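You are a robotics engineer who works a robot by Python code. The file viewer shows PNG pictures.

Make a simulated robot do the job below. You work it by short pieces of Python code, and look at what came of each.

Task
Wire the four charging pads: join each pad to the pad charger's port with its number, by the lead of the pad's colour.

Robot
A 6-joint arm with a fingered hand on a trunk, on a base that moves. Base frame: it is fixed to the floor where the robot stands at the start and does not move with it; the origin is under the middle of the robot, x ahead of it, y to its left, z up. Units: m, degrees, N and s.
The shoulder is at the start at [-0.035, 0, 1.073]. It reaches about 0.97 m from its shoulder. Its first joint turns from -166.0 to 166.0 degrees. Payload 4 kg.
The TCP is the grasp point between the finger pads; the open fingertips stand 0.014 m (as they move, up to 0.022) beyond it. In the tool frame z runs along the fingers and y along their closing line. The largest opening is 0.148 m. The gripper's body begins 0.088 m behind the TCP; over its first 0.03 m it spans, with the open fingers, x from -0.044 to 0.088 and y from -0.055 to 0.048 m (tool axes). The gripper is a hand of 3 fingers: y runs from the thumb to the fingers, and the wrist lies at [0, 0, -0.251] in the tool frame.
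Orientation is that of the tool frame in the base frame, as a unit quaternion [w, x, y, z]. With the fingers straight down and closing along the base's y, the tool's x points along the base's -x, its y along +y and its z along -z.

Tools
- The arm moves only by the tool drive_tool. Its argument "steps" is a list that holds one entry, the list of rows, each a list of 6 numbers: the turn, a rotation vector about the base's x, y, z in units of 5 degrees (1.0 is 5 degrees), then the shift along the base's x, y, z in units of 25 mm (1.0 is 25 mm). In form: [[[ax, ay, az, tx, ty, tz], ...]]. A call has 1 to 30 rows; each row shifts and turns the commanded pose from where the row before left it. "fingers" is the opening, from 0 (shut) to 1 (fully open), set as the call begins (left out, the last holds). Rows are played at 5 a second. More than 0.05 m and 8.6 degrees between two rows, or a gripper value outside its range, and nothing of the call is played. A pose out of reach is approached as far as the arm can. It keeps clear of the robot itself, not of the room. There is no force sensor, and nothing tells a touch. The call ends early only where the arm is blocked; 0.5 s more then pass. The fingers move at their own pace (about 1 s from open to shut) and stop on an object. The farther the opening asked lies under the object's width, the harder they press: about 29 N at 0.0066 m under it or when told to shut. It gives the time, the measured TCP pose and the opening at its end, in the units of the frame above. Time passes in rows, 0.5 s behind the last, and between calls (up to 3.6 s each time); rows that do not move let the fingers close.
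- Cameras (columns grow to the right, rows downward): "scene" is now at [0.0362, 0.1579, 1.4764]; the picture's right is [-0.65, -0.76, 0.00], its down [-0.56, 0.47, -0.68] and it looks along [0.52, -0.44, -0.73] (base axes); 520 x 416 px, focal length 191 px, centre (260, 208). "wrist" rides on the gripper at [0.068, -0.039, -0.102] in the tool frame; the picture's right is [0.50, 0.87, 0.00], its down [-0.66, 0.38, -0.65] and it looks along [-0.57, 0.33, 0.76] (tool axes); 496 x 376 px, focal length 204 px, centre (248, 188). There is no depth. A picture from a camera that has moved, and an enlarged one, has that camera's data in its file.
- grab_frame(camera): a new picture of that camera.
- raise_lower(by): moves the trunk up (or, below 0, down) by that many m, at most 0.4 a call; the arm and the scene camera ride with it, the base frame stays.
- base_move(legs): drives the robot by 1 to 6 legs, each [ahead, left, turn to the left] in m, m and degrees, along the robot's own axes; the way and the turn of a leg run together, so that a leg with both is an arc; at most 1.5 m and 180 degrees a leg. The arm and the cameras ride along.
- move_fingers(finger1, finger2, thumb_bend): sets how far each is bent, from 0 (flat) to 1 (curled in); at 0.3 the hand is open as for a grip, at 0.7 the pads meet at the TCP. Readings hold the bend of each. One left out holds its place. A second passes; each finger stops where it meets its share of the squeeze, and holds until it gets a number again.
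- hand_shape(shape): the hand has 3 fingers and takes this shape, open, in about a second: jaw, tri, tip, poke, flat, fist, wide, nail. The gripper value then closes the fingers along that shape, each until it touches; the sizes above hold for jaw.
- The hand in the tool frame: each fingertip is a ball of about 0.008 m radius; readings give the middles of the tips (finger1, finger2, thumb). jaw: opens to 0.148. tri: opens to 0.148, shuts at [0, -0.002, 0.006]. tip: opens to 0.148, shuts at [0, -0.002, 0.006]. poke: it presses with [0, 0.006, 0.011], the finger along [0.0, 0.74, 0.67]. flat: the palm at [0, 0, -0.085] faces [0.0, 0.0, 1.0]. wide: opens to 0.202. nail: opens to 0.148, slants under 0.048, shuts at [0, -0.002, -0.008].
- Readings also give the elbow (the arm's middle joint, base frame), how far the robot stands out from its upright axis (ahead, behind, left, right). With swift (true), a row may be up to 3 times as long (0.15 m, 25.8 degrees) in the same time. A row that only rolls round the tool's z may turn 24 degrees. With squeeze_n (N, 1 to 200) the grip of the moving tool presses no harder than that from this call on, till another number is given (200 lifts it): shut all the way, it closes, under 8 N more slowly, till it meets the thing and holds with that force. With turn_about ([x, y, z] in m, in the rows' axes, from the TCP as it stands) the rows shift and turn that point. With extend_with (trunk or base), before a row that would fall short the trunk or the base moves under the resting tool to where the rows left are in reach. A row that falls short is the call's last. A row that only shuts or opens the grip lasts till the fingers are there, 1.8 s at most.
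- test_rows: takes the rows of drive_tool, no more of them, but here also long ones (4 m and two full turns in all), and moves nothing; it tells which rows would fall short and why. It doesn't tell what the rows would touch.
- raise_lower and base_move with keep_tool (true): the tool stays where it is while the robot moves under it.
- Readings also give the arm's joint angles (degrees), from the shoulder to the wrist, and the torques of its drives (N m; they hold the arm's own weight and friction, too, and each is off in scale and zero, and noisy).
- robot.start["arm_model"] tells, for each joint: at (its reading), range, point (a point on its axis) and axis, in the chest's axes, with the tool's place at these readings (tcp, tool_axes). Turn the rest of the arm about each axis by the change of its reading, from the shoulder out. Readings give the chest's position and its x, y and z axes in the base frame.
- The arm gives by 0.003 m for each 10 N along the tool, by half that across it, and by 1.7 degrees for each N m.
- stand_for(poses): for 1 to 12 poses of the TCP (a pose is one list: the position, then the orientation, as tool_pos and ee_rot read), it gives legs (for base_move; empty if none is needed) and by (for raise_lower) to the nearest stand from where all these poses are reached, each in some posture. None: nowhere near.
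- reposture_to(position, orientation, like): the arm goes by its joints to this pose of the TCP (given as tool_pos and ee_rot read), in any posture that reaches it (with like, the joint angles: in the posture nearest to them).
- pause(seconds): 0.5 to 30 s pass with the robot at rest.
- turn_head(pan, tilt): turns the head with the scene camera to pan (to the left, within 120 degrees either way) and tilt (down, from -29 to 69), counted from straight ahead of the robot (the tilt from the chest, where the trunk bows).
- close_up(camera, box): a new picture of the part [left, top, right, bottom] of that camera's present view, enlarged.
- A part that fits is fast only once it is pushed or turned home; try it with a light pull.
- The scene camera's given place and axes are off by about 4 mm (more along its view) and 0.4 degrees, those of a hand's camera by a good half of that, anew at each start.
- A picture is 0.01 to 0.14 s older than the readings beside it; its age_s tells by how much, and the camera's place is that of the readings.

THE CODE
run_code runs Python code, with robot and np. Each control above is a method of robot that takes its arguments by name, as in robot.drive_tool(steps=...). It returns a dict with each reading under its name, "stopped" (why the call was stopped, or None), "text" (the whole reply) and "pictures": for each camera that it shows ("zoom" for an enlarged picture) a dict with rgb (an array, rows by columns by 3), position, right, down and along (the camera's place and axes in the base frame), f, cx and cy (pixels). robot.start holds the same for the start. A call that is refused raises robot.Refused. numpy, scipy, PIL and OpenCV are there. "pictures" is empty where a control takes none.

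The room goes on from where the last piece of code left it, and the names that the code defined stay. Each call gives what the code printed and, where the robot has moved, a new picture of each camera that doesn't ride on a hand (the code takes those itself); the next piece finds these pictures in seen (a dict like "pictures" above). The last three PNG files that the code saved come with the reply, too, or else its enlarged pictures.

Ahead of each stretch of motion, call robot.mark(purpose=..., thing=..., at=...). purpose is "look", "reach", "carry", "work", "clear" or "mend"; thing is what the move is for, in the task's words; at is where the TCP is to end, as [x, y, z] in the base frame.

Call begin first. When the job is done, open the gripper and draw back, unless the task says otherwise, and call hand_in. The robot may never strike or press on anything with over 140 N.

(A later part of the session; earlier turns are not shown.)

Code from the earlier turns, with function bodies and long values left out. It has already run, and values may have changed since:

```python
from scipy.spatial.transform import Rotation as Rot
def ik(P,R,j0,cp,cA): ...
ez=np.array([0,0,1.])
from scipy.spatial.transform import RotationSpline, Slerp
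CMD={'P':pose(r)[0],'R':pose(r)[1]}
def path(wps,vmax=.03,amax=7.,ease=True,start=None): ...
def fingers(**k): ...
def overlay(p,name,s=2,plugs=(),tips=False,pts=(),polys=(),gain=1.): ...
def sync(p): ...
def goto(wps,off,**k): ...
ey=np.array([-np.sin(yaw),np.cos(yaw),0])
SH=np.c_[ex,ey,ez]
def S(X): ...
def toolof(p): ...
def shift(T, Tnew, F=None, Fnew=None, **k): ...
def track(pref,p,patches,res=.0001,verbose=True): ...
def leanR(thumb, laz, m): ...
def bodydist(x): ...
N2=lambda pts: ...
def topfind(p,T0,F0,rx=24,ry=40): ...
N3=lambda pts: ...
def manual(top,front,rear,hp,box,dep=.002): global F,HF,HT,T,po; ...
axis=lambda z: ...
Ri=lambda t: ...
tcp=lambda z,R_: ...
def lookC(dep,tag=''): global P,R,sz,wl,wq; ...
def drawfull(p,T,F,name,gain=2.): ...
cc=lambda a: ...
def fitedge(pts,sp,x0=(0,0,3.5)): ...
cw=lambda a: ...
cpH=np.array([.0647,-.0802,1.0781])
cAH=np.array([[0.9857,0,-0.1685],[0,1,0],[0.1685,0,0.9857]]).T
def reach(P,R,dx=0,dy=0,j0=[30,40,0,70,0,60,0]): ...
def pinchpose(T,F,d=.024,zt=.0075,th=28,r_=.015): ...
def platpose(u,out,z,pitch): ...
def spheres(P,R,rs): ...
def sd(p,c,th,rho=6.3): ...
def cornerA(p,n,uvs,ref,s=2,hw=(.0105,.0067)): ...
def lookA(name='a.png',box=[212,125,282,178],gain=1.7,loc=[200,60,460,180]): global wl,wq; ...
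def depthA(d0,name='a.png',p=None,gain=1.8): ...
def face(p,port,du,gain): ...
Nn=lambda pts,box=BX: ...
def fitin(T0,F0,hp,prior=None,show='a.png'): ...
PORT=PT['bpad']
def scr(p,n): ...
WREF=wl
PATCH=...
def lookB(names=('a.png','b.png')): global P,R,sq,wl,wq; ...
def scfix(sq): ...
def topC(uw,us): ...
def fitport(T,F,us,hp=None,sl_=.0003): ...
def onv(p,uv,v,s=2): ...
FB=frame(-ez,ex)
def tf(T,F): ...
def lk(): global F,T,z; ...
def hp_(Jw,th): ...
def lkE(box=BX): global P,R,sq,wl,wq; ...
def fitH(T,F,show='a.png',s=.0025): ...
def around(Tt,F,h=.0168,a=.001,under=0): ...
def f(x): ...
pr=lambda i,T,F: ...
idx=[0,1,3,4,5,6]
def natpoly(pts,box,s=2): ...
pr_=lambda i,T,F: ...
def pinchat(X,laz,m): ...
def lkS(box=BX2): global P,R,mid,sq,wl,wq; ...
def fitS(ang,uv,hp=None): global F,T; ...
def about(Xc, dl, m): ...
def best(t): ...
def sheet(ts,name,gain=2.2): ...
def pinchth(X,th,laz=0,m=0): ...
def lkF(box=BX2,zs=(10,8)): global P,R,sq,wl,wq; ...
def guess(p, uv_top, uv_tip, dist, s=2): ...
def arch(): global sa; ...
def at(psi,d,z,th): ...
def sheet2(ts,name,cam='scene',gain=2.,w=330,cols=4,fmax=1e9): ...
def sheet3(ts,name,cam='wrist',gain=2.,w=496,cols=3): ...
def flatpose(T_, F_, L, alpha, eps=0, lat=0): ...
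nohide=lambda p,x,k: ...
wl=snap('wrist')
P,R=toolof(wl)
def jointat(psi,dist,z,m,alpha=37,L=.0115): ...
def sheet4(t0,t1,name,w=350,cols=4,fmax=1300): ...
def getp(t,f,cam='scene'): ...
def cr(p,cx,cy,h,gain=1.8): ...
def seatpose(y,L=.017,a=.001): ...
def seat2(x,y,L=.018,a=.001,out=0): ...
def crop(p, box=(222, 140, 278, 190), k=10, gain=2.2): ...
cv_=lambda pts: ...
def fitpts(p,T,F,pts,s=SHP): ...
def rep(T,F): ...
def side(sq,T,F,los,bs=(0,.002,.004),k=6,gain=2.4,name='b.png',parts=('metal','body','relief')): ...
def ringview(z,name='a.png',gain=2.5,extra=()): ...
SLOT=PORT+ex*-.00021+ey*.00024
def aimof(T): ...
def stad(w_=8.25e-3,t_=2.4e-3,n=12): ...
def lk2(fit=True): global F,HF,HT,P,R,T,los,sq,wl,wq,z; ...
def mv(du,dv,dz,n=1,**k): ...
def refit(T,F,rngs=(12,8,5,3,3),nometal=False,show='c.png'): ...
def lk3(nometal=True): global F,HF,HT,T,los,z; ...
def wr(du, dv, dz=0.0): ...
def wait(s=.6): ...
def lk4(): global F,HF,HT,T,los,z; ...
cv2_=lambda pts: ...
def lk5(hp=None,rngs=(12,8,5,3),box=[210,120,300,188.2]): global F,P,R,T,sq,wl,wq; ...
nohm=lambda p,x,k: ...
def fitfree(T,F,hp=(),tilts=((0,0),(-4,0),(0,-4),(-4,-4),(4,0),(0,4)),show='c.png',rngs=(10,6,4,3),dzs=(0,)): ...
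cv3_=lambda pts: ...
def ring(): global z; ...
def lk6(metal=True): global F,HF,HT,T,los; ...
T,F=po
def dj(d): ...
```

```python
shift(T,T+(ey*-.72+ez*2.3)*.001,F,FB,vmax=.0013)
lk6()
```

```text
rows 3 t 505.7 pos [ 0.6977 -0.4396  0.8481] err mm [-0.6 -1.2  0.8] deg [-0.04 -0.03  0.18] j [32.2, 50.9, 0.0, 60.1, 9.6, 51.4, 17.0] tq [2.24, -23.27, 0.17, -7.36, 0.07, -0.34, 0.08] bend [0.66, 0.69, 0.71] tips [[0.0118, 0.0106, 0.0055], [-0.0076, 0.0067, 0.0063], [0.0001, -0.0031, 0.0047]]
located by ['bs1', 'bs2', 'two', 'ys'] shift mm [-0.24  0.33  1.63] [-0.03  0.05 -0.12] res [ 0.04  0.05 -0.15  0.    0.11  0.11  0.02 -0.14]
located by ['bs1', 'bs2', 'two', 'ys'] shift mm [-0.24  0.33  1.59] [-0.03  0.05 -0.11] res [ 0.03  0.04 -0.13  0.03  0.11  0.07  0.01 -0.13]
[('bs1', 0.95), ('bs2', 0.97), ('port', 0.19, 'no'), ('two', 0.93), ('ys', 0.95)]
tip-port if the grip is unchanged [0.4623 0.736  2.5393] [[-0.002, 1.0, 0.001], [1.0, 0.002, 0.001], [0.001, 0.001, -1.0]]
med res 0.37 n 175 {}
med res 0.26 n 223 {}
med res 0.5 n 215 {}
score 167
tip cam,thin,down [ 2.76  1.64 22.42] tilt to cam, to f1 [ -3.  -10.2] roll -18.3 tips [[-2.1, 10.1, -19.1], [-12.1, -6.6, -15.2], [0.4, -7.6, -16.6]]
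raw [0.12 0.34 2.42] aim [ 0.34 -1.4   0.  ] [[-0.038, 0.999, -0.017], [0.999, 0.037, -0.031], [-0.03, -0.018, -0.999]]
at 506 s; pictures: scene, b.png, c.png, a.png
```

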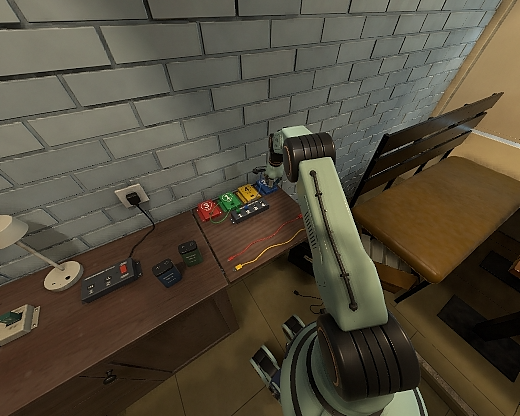

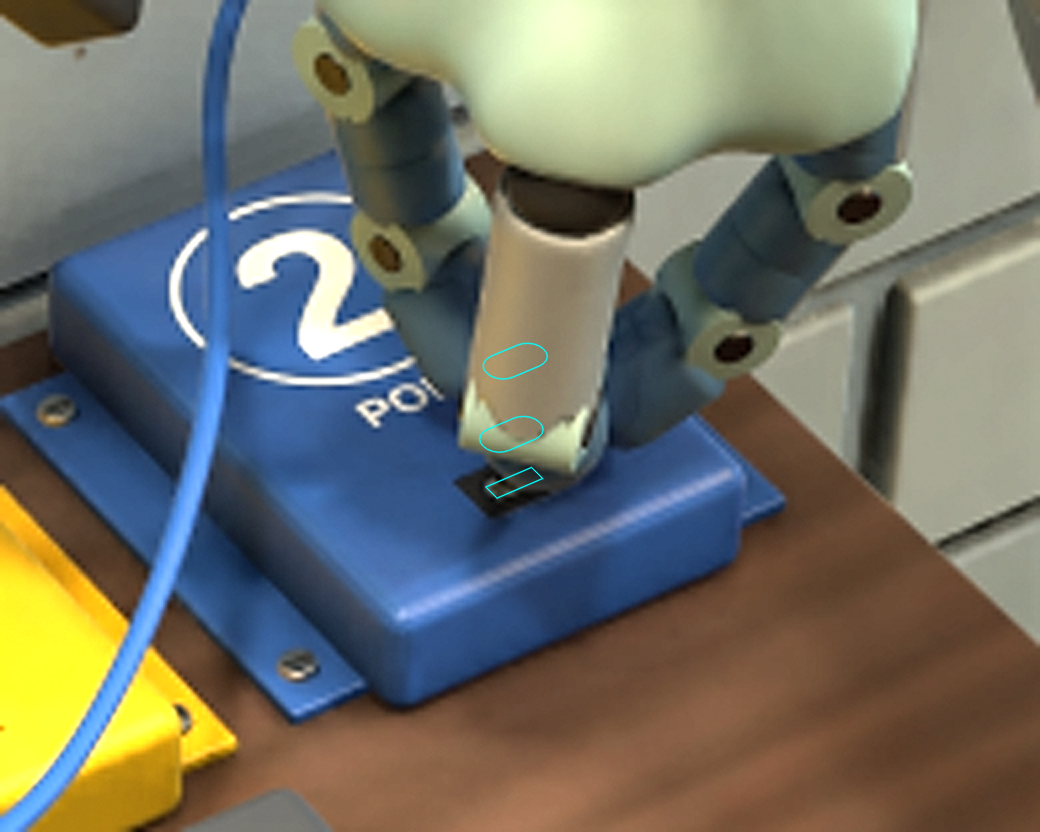

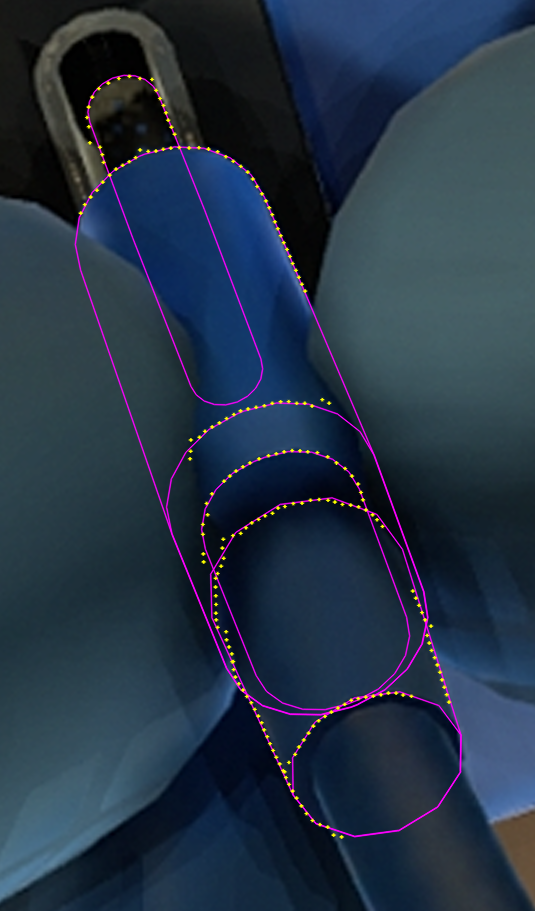

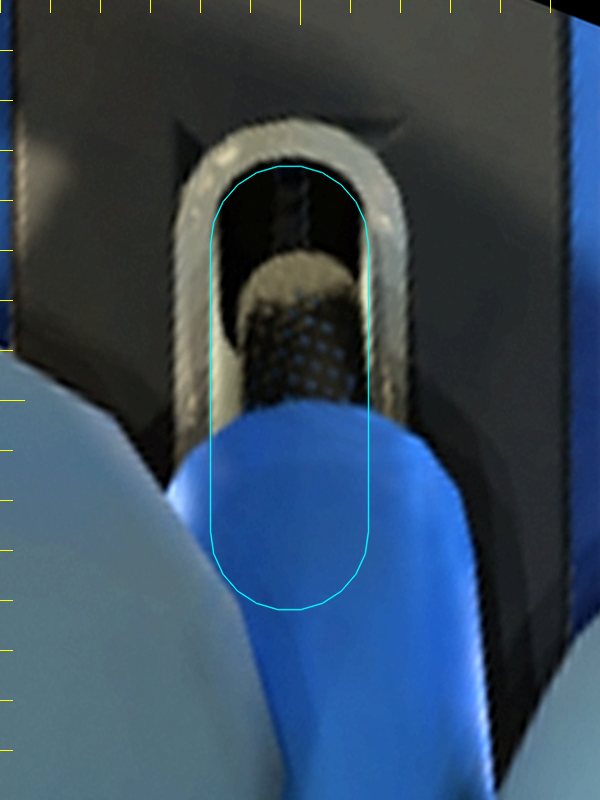

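```python
mv(-.33,.85,-.4,1)
lk6()
```

```text
None t 506.3 [0.7008, -0.4401, 0.8471] tq [2.56, -24.01, 0.27, -7.52, 0.09, -0.37, 0.03] tips [[0.0118, 0.0106, 0.0055], [-0.0076, 0.0067, 0.0063], [0.0001, -0.0031, 0.0047]]
located by ['bs1', 'bs2', 'port', 'ys'] shift mm [-0.34  1.52  1.32] [ 0.    0.13 -0.02] res [ 0.01  0.02 -0.15  0.02  0.19  0.11 -0.02 -0.13]
located by ['bs1', 'bs2', 'port', 'ys'] shift mm [-0.38  1.51  1.31] [ 0.    0.11 -0.02] res [ 0.01  0.01 -0.13  0.01  0.17  0.11 -0.01 -0.11]
[('bs1', 0.96), ('bs2', 0.97), ('port', 0.93), ('two', 0.56, 'no'), ('ys', 0.96)]
tip-port if the grip is unchanged [0.5651 1.6034 2.0642] [[-0.038, 0.999, -0.02], [0.999, 0.037, -0.031], [-0.03, -0.021, -0.999]]
med res 0.61 n 168 {}
med res 0.31 n 224 {}
med res 0.56 n 211 {}
score 153
tip cam,thin,down [ 2.36  1.13 21.63] tilt to cam, to f1 [ -5.3 -11.6] roll -18.9 tips [[-2.5, 10.1, -18.8], [-12.3, -6.4, -14.0], [0.1, -7.5, -15.7]]
raw [-0.15  1.39  2.75] aim [ 0.05 -0.57  0.  ] [[-0.042, 0.998, -0.055], [0.997, 0.038, -0.063], [-0.061, -0.058, -0.996]]
at 506 s; pictures: scene, b.png, c.png, a.png
```

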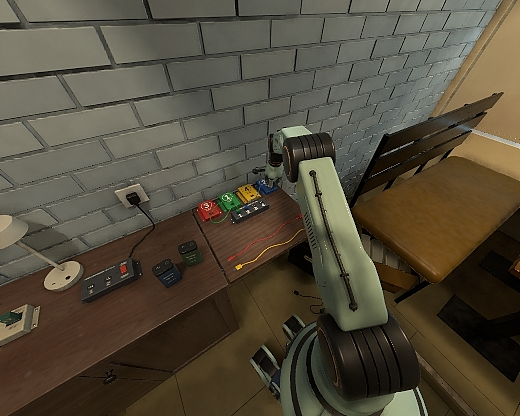

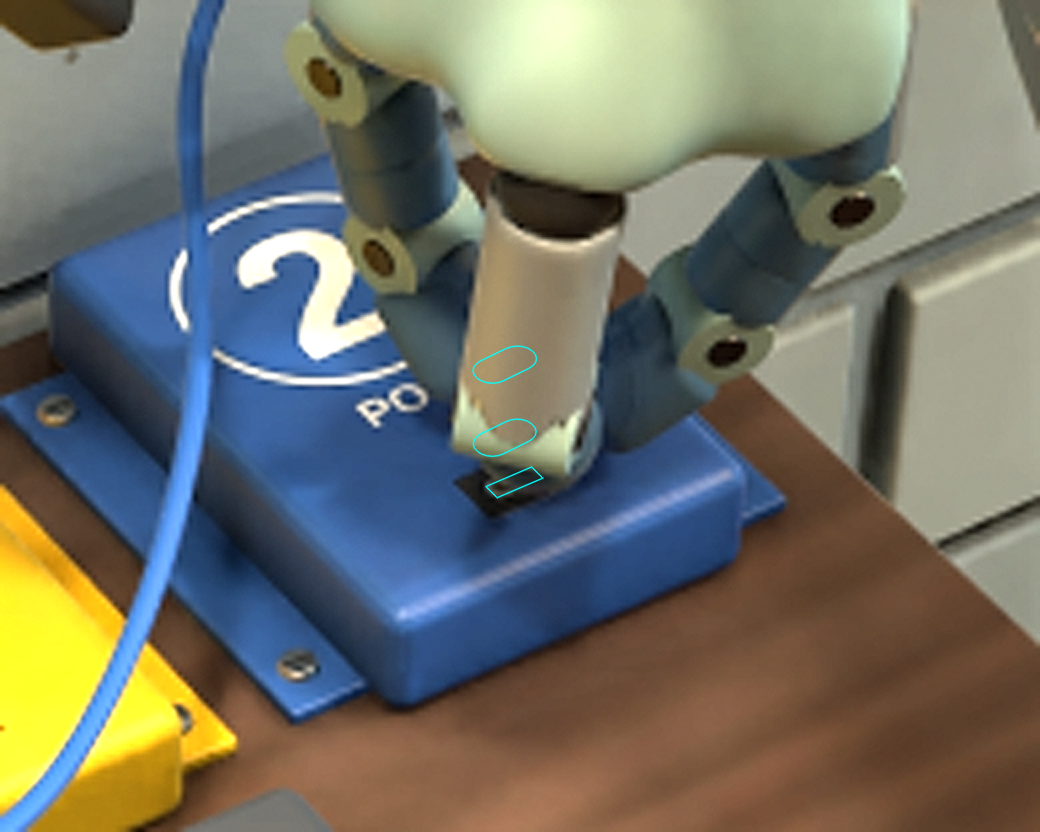

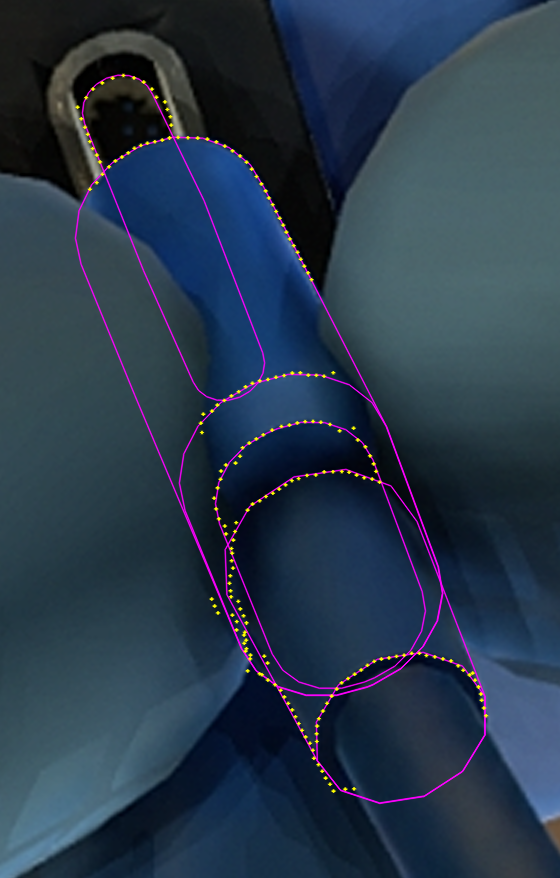

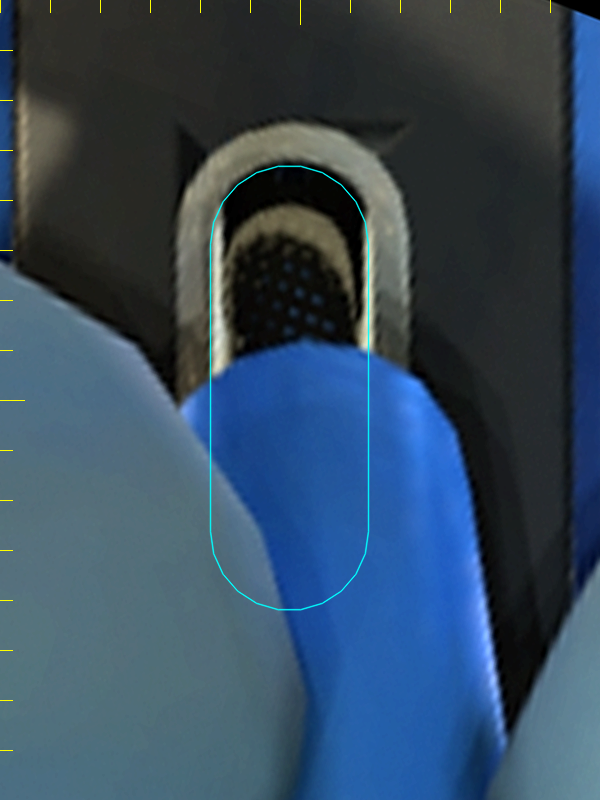

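```python
mv(0,0,-2.8,2)
lk6(False)
```

```text
None t 507.0 [0.6989, -0.439, 0.8443] tq [2.7, -21.27, 0.18, -5.88, 0.16, -0.29, 0.0] tips [[0.0118, 0.0106, 0.0055], [-0.0076, 0.0067, 0.0063], [0.0001, -0.0031, 0.0047]]
located by ['bs1', 'bs2', 'port', 'ys'] shift mm [0.61 2.33 0.42] [ 0.01  0.11 -0.06] res [ 0.    0.   -0.15  0.03  0.18  0.12 -0.   -0.14]
located by ['bs1', 'bs2', 'port', 'ys'] shift mm [0.6  2.32 0.41] [ 0.01  0.11 -0.05] res [ 0.   -0.   -0.14  0.02  0.17  0.12  0.   -0.13]
[('bs1', 0.96), ('bs2', 0.97), ('port', 0.71), ('two', 0.58, 'no'), ('ys', 0.96)]
tip-port if the grip is unchanged [-0.2993  1.4539  0.7329] [[-0.042, 0.998, -0.054], [0.997, 0.038, -0.063], [-0.061, -0.057, -0.997]]
med res 0.43 n 136 {}
med res 0.27 n 194 {}
med res 0.48 n 166 {}
score 157
tip cam,thin,down [ 2.31  1.38 21.5 ] tilt to cam, to f1 [ -5.  -11.5] roll -19.8 tips [[-2.4, 10.0, -18.6], [-11.9, -6.8, -13.9], [0.5, -7.6, -15.5]]
raw [-0.1   1.34  0.89] aim [0.11 0.54 0.  ] [[-0.061, 0.997, -0.05], [0.997, 0.058, -0.057], [-0.054, -0.054, -0.997]]
at 507 s; pictures: scene, b.png, c.png, a.png
```

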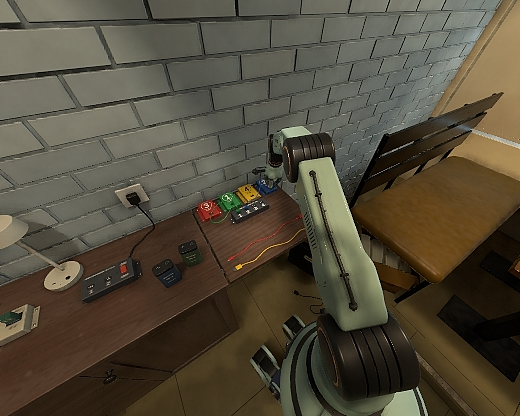

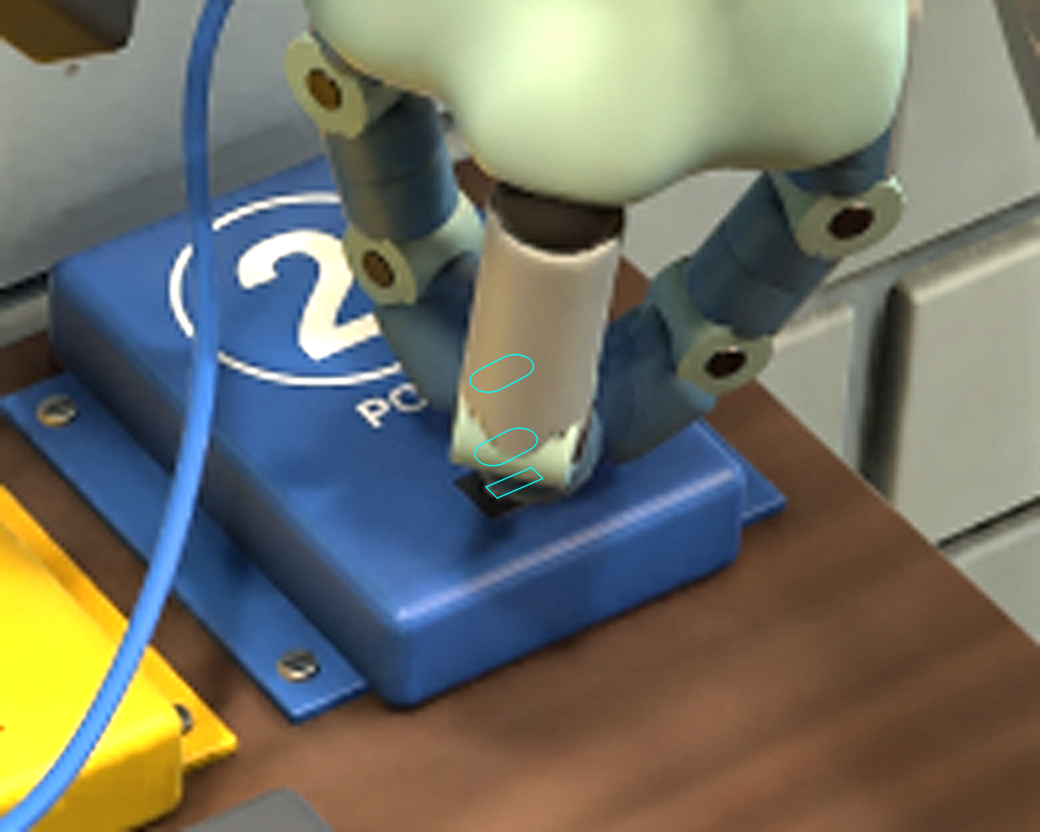

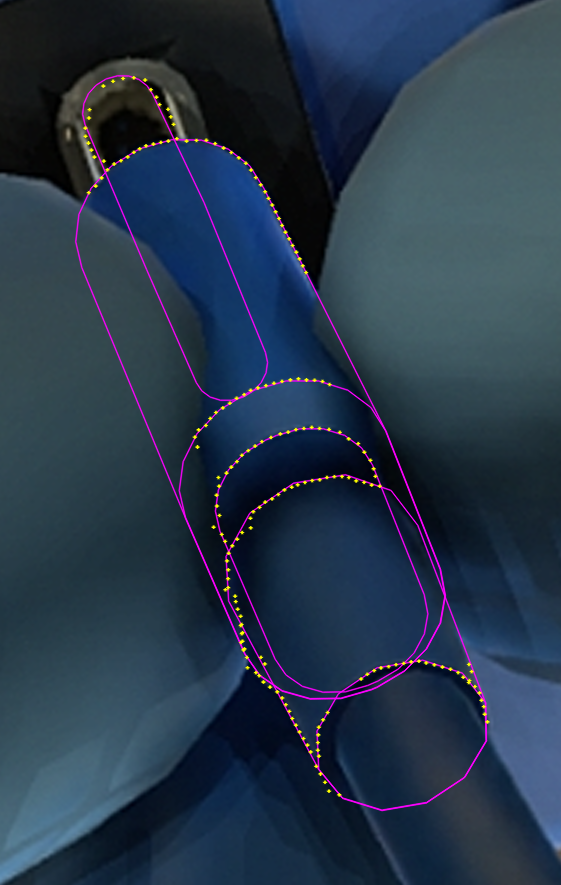

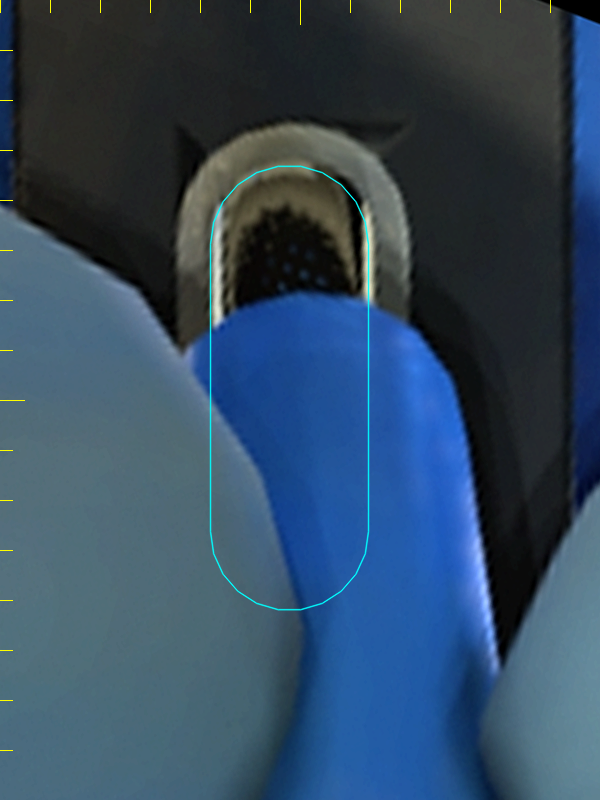

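```python
TP=T.copy()
shift(T,T-ez*.0025,F,FB,vmax=.0014)
T,F=T.copy(),FB.copy()
lk4()
```

```text
rows 3 t 508.0 pos [ 0.6969 -0.4386  0.8428] err mm [ 0.1 -0.4  1.6] deg [-0.7  -0.02 -0.16] j [33.2, 50.0, 0.0, 63.7, 14.8, 47.4, 16.3] tq [2.68, -20.42, 0.1, -5.94, 0.16, -0.19, -0.02] bend [0.66, 0.69, 0.72] tips [[0.0118, 0.0106, 0.0055], [-0.0083, 0.0071, 0.0066], [0.0001, -0.0031, 0.0047]]
located by ['bs1', 'bs2', 'two', 'ys'] shift mm [ 0.23 -0.08  0.97] [-0.05  0.09  0.04] res [ 0.03  0.05 -0.17  0.02  0.17  0.03 -0.01 -0.09]
located by ['bs1', 'bs2', 'two', 'ys'] shift mm [ 0.21 -0.09  0.93] [-0.04  0.08  0.04] res [ 0.03  0.05 -0.14  0.02  0.15  0.02 -0.01 -0.08]
[('bs1', 0.97), ('bs2', 0.97), ('port', 0.56, 'no'), ('two', 0.72), ('ys', 0.97)]
tip-port if the grip is unchanged [-0.0406  1.3457 -1.286 ] [[0.006, 1.0, 0.003], [1.0, -0.006, -0.008], [-0.008, 0.003, -1.0]]
med res 0.72 n 141 {}
med res 0.59 n 164 {}
med res 0.52 n 180 {}
med res 0.58 n 161 {}
med res 0.33 n 179 {}
med res 0.59 n 157 {}
med res 0.78 n 160 {}
med res 0.43 n 138 {}
med res 0.33 n 189 {}
tip cam,thin,down [ 2.37  1.3  19.95] tilt to cam, to f1 [ -5.2 -13. ] roll -16.9 tips [[-1.9, 10.0, -17.4], [-13.0, -6.2, -11.9], [0.1, -7.6, -13.8]]
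score 116 raw [-0.43  1.42  0.22] [[0.057, 0.998, -0.025], [0.998, -0.057, -0.003], [-0.005, -0.025, -1.0]]
at 508 s; pictures: scene, b.png, c.png, a.png
```

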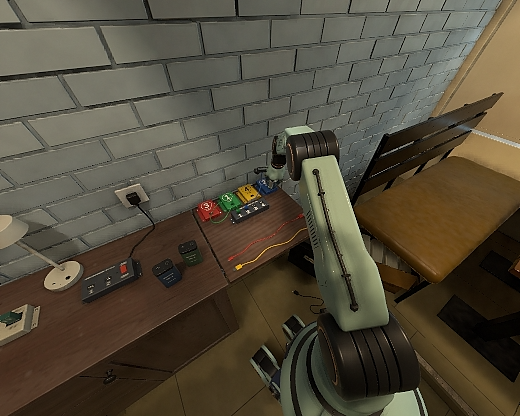

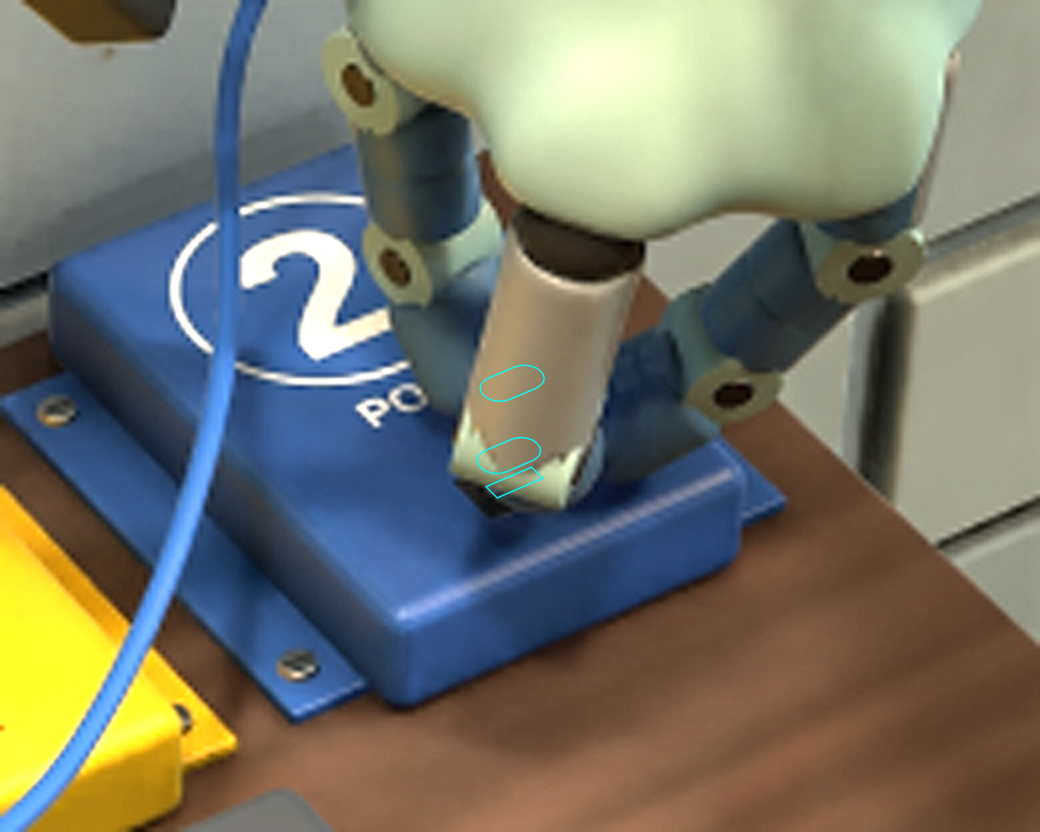

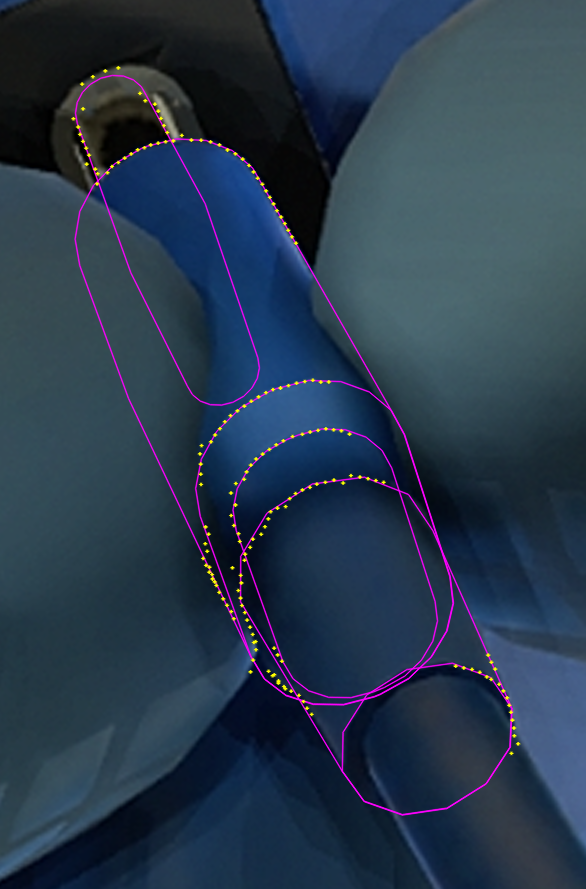

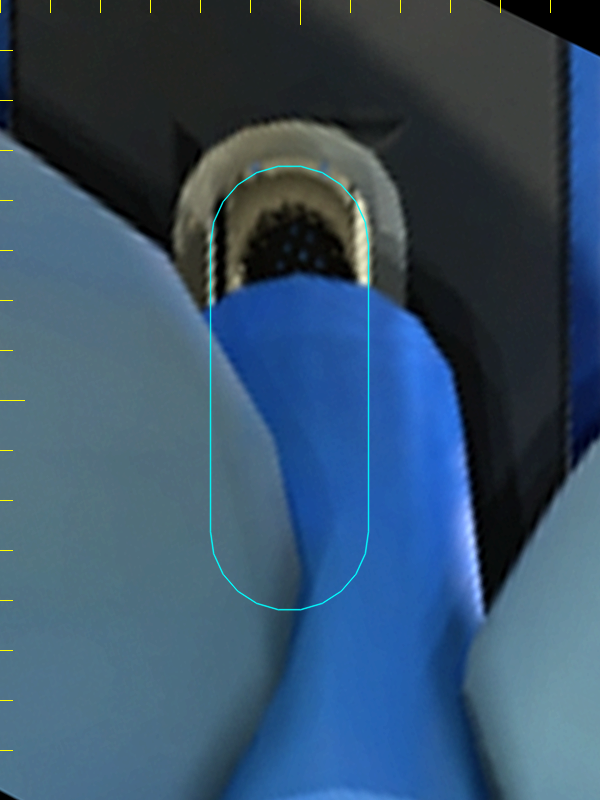

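```python
import io,contextlib
def quiet(f,*a,**k):
    b=io.StringIO()
    with contextlib.redirect_stdout(b): r_=f(*a,**k)
    print('\n'.join(l for l in b.getvalue().split('\n') if not l.startswith(('med res','located','[(')) and l));return r_
mv(-.2,0,-3.2,1)
quiet(lk4);print([(S(P+R@t-PORT)*1000).round(1).tolist() for t in wl['tips']])
```

```text
None t 508.6 [0.6976, -0.4391, 0.8371] tq [2.29, -21.68, 0.1, -6.45, 0.1, -0.33, 0.0] tips [[0.0132, 0.0091, 0.0066], [-0.0083, 0.0071, 0.0066], [0.0003, -0.0014, 0.0033]]
tip-port if the grip is unchanged [-0.6216  1.337  -4.1356] [[0.057, 0.998, -0.028], [0.998, -0.057, -0.005], [-0.007, -0.027, -1.0]]
tip cam,thin,down [ 2.44  2.49 16.86] tilt to cam, to f1 [ -6.3 -11.2] roll -19.8 tips [[-0.3, 10.2, -12.8], [-12.6, -7.0, -8.5], [-0.7, -6.7, -12.4]]
score 145 raw [-0.19  0.99 -0.87] [[0.011, 1.0, -0.004], [0.999, -0.011, -0.033], [-0.033, -0.003, -0.999]]
[[10.1, 1.0, 11.9], [-7.3, -11.3, 8.0], [-6.9, 0.8, 11.5]]
at 509 s; pictures: scene, b.png, c.png, a.png
```

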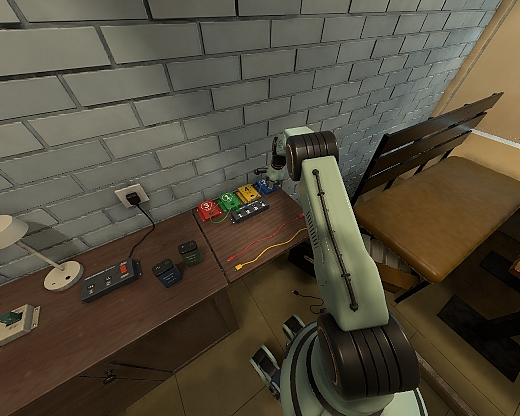

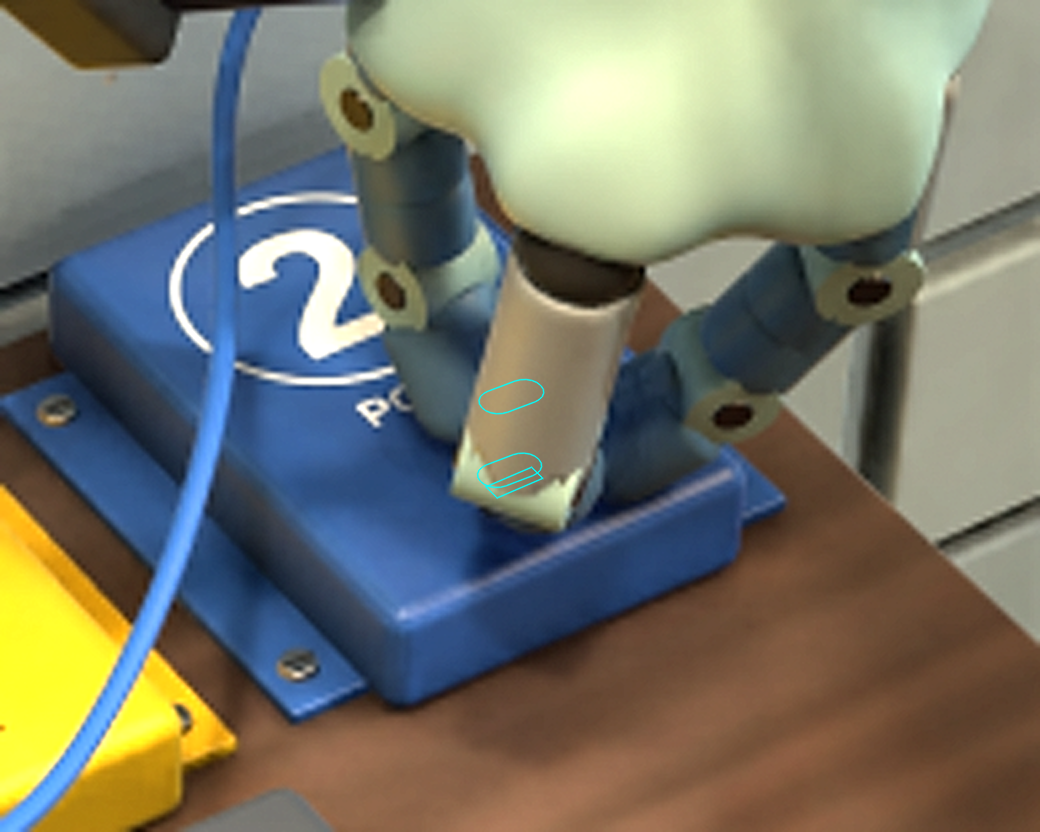

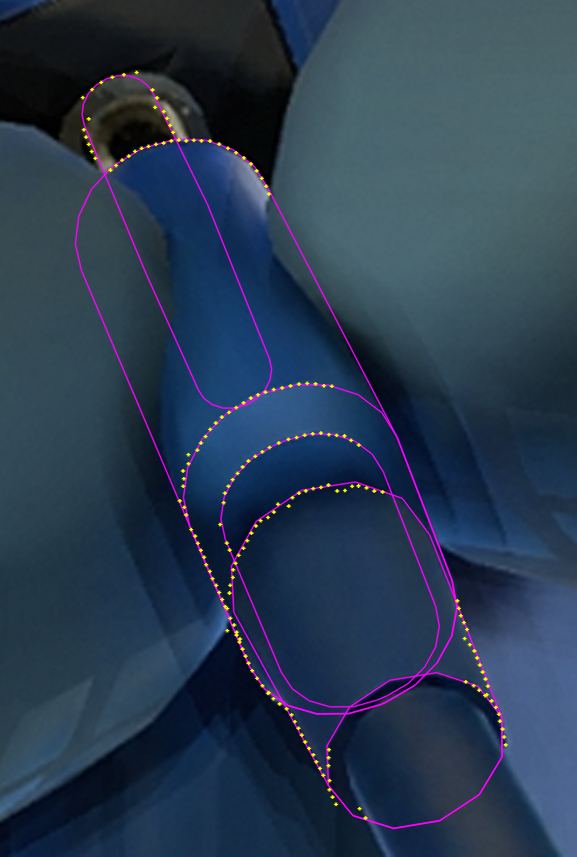

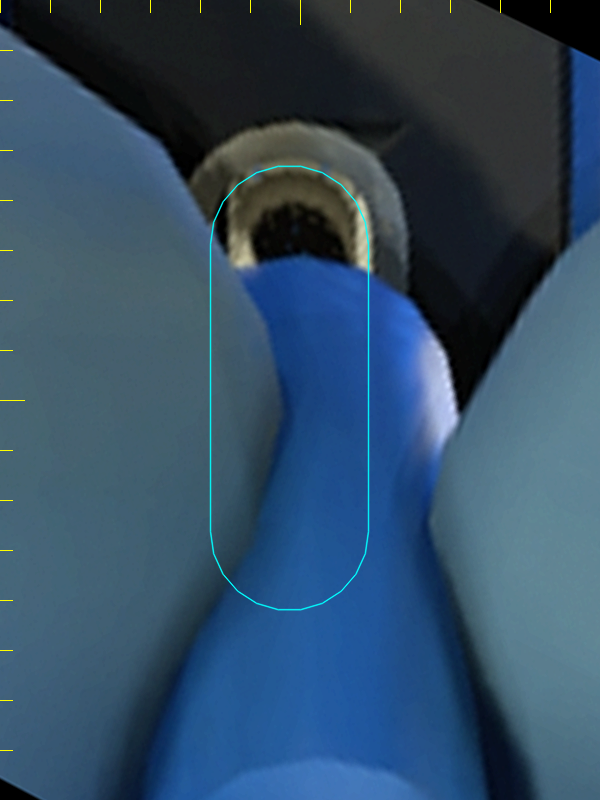

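```python
robot.mark(purpose='work',thing='blue lead, press the plug home in the blue pad',at=[float(x) for x in PORT+ez*.031])
fingers(finger1=0.645,finger2=0.665,thumb_bend=0.662)
quiet(lk5)
T,F=fitfree(T,F)
```

```text
None t 510.0 pos [0.6966, -0.4393, 0.8395] bend [0.64, 0.65, 0.67] tips [[0.0151, 0.0099, 0.0068], [-0.0139, 0.0079, 0.0079], [0.0001, -0.0102, 0.0049]]
tips [[11.8, 1.6, 11.9], [-10.8, -15.6, 5.5], [-12.4, 7.3, 8.5]] tcp [-7.1 -0.7 14.6]
scores [194, 85, 152, 74, 159, 126] raw [ 0.4   2.   -2.61] top leans u,v [-0.3 -2.7] yaw 3.2
tip cam,thin,down [ 3.5   2.58 18.47] tilt to cam, to f1 [ -2.3 -12.1] roll -22.4 tips [[-0.4, 11.5, -14.4], [-16.5, -12.1, -9.0], [6.5, -12.4, -10.9]]
at 511 s; pictures: scene, b.png, a.png, c.png
```

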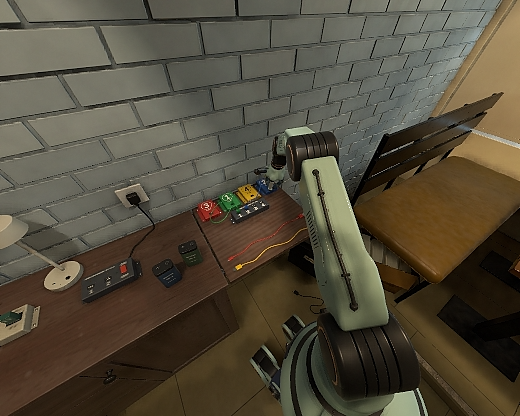

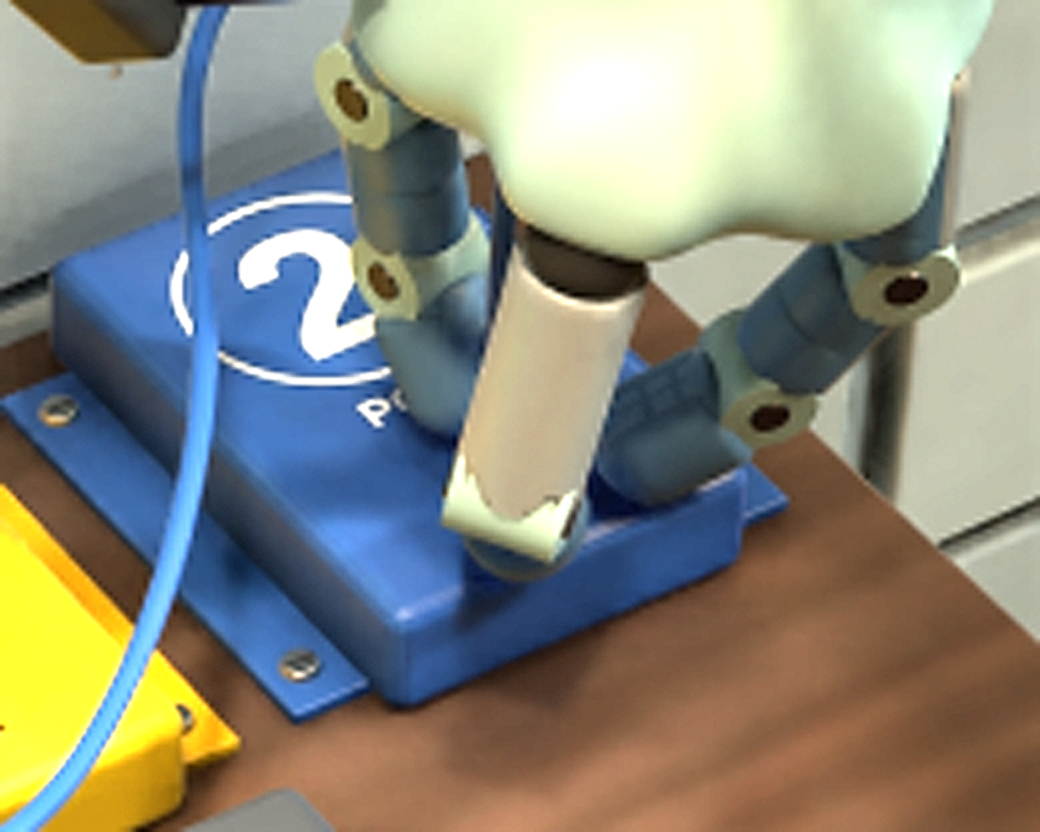

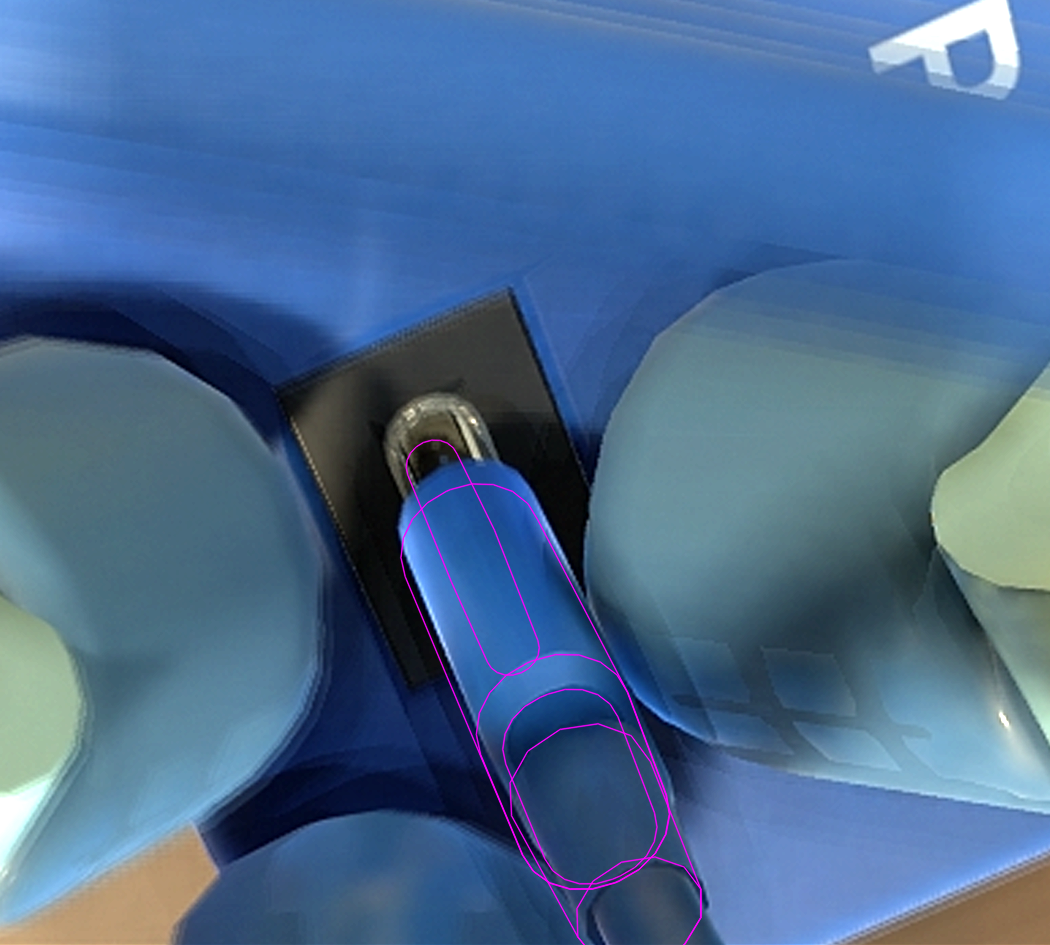

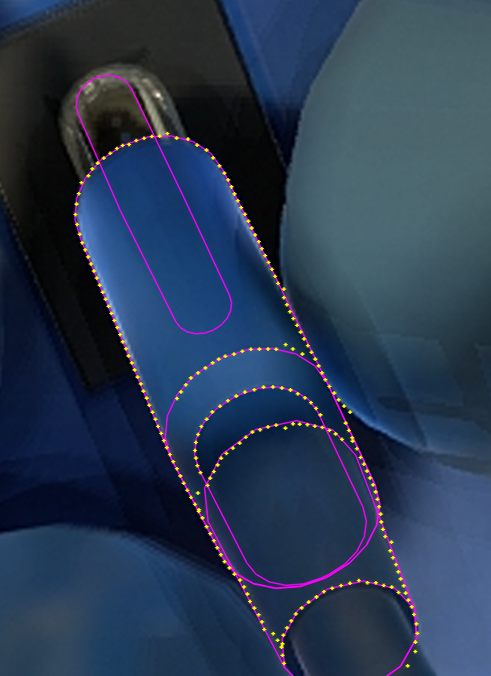

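```python
lk5(box=[210,130,300,198.2]);track(WREF,wl,PATCH);P,R=toolof(wl)
T,F=fitfree(T,F);ring();overlay(wl,'a.png',1,gain=1.8)
```

```text
located by ['bs2', 'port', 'two', 'ys'] shift mm [1.03 0.97 1.65] [-0.01  0.11 -0.06] res [-0.17  0.01  0.19 -0.01  0.04  0.12 -0.02 -0.12]
located by ['bs2', 'port', 'two', 'ys'] shift mm [1.02 1.01 1.68] [-0.02  0.11 -0.03] res [-0.17  0.04  0.13  0.05  0.09  0.04 -0.01 -0.12]
located by ['s', 's', 's'] shift mm [ 0.52  0.03 -0.7 ] [-0.   -0.01 -0.02] res [-0.03  0.04  0.13 -0.04 -0.11  0.01]
tips [[11.7, 1.9, 12.3], [-11.0, -15.1, 5.9], [-12.6, 7.7, 9.0]] tcp [-7.3 -0.3 15. ]
located by ['bs2', 'port', 'two', 'ys'] shift mm [1.03 0.97 1.65] [-0.01  0.11 -0.06] res [-0.17  0.01  0.19 -0.01  0.04  0.12 -0.02 -0.12]
located by ['bs2', 'port', 'two', 'ys'] shift mm [1.02 1.01 1.68] [-0.02  0.11 -0.03] res [-0.17  0.04  0.13  0.05  0.09  0.04 -0.01 -0.12]
[('bs1', 0.04, 'no'), ('bs2', 0.96), ('port', 0.77), ('two', 0.75), ('ys', 0.97)]
scores [121, 79, 116, 74, 80, 183] raw [-0.18  1.42  0.37] top leans u,v [0.1 7.5] yaw 2.5
tip cam,thin,down [ 2.66  3.05 15.87] tilt to cam, to f1 [-12.   -8.6] roll -24.2 tips [[-1.6, 11.8, -11.9], [-16.6, -11.6, -3.3], [5.6, -12.2, -9.3]]
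at 511 s; pictures: c.png, b.png, a.png
```

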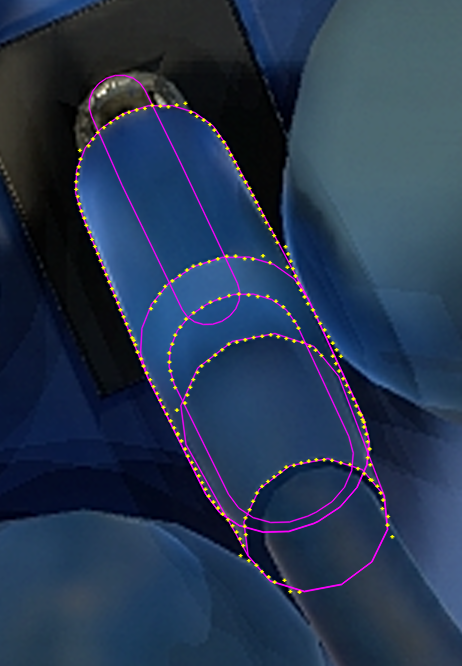

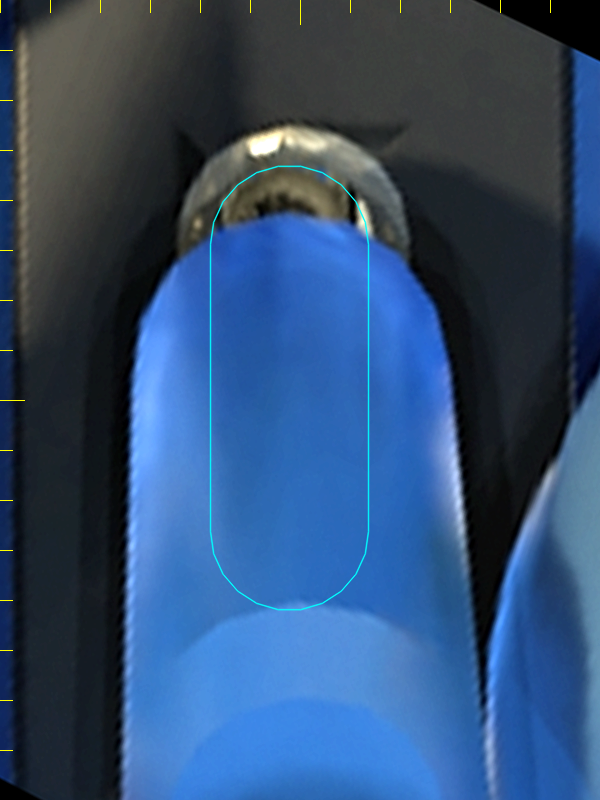

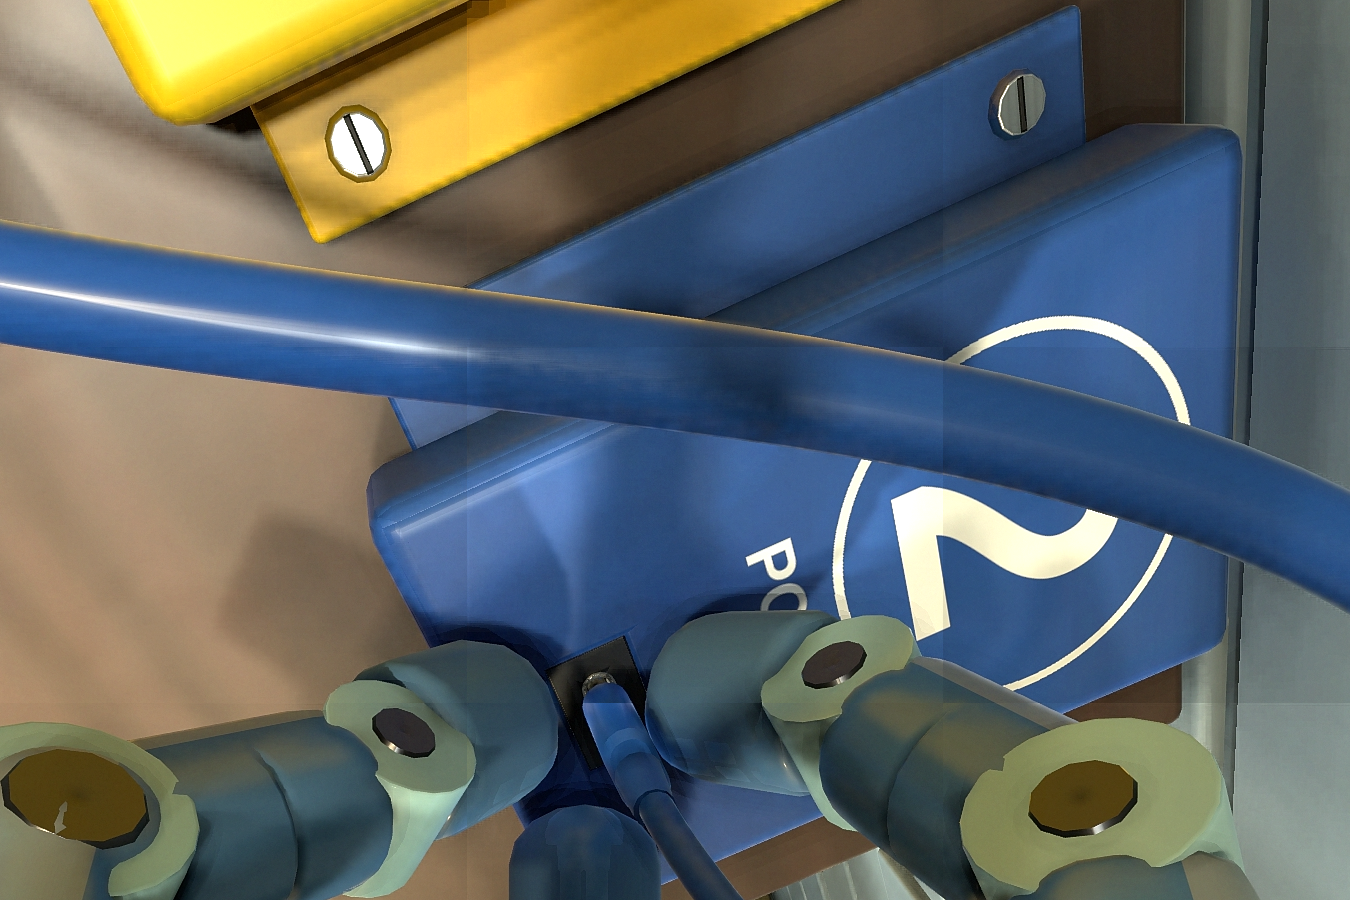

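```python
off=(np.array([.0002,-.0008,-.001]),np.eye(3));print(sync(wl)[0]*1000)
Rg=leanR(150,180,2);Pg=SLOT+ez*.0325+ey*.0008
wps=[(P+(Pg-P)*.4+ez*.001,Slerp([0,1],Rot.from_matrix([R,Rg]))(.3).as_matrix()),(Pg,Rg)]
tp=np.array([[.0157,.009,.007],[-.0126,.0073,.007],[0,-.015,.007]])
rows,pp,rr=path([(a+off[0],b) for a,b in wps],vmax=.005,amax=4)
for a,b in zip(pp,rr): print([(S(a-off[0]+b@t-PORT)*1000).round(1).tolist() for t in tp])
goto(wps,off,vmax=.005,amax=4)
wait(.5)
quiet(lk5);T,F=fitfree(T,F)
```

```text
[-0.1081 -0.2078 -1.2413]
[[11.2, 3.6, 11.9], [-10.9, -13.3, 6.7], [-15.6, 11.9, 6.0]]
[[12.1, 4.1, 14.2], [-9.6, -13.5, 9.5], [-15.0, 11.5, 8.8]]
[[13.5, 5.1, 18.2], [-7.3, -13.7, 14.3], [-14.1, 10.9, 13.6]]
[[14.5, 6.3, 20.9], [-5.3, -13.8, 17.9], [-13.7, 10.4, 17.1]]
[[15.2, 7.6, 23.3], [-3.4, -13.8, 21.0], [-13.3, 9.9, 20.3]]
[[15.6, 8.7, 25.0], [-1.7, -13.7, 23.6], [-13.0, 9.3, 22.9]]
[[15.7, 9.7, 25.9], [-0.5, -13.6, 25.0], [-12.9, 8.8, 24.5]]
[[15.7, 10.1, 26.1], [0.1, -13.5, 25.5], [-12.9, 8.5, 25.1]]
rows 7 t 512.3 pos [ 0.7049 -0.4409  0.8553] err mm [ 0.8 -2.5 -0.4] deg [-0.16 -0.27  0.12] j [31.4, 58.7, 0.0, 41.8, 6.4, 69.1, 4.4] tq [3.1, -24.93, 0.3, -7.65, 0.09, -0.13, 0.01] bend [0.64, 0.66, 0.66] tips [[0.0164, 0.0097, 0.0061], [-0.0145, 0.0082, 0.0063], [0.0001, -0.0143, 0.0057]]
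t 512.9 [0.7048, -0.441, 0.8551] tq [2.73, -25.47, 0.19, -7.28, 0.07, -0.17, -0.01] tips [[0.0164, 0.0097, 0.0061], [-0.0145, 0.0082, 0.0063], [0.0001, -0.0143, 0.0057]]
tips [[16.6, 9.8, 26.5], [-0.1, -16.2, 25.7], [-12.3, 7.6, 25.8]] tcp [-0.2  0.4 32. ]
scores [50, 80, 52, 54, 182, 60] raw [-0.22  1.43  0.43] top leans u,v [5.6 8.6] yaw 5.5
tip cam,thin,down [ 1.01 -1.24 31.51] tilt to cam, to f1 [-8.6 -7.8] roll -6.2 tips [[2.8, 14.5, -28.6], [-21.0, -4.2, -22.2], [3.8, -14.2, -24.7]]
at 514 s; pictures: scene, b.png, a.png, c.png
```

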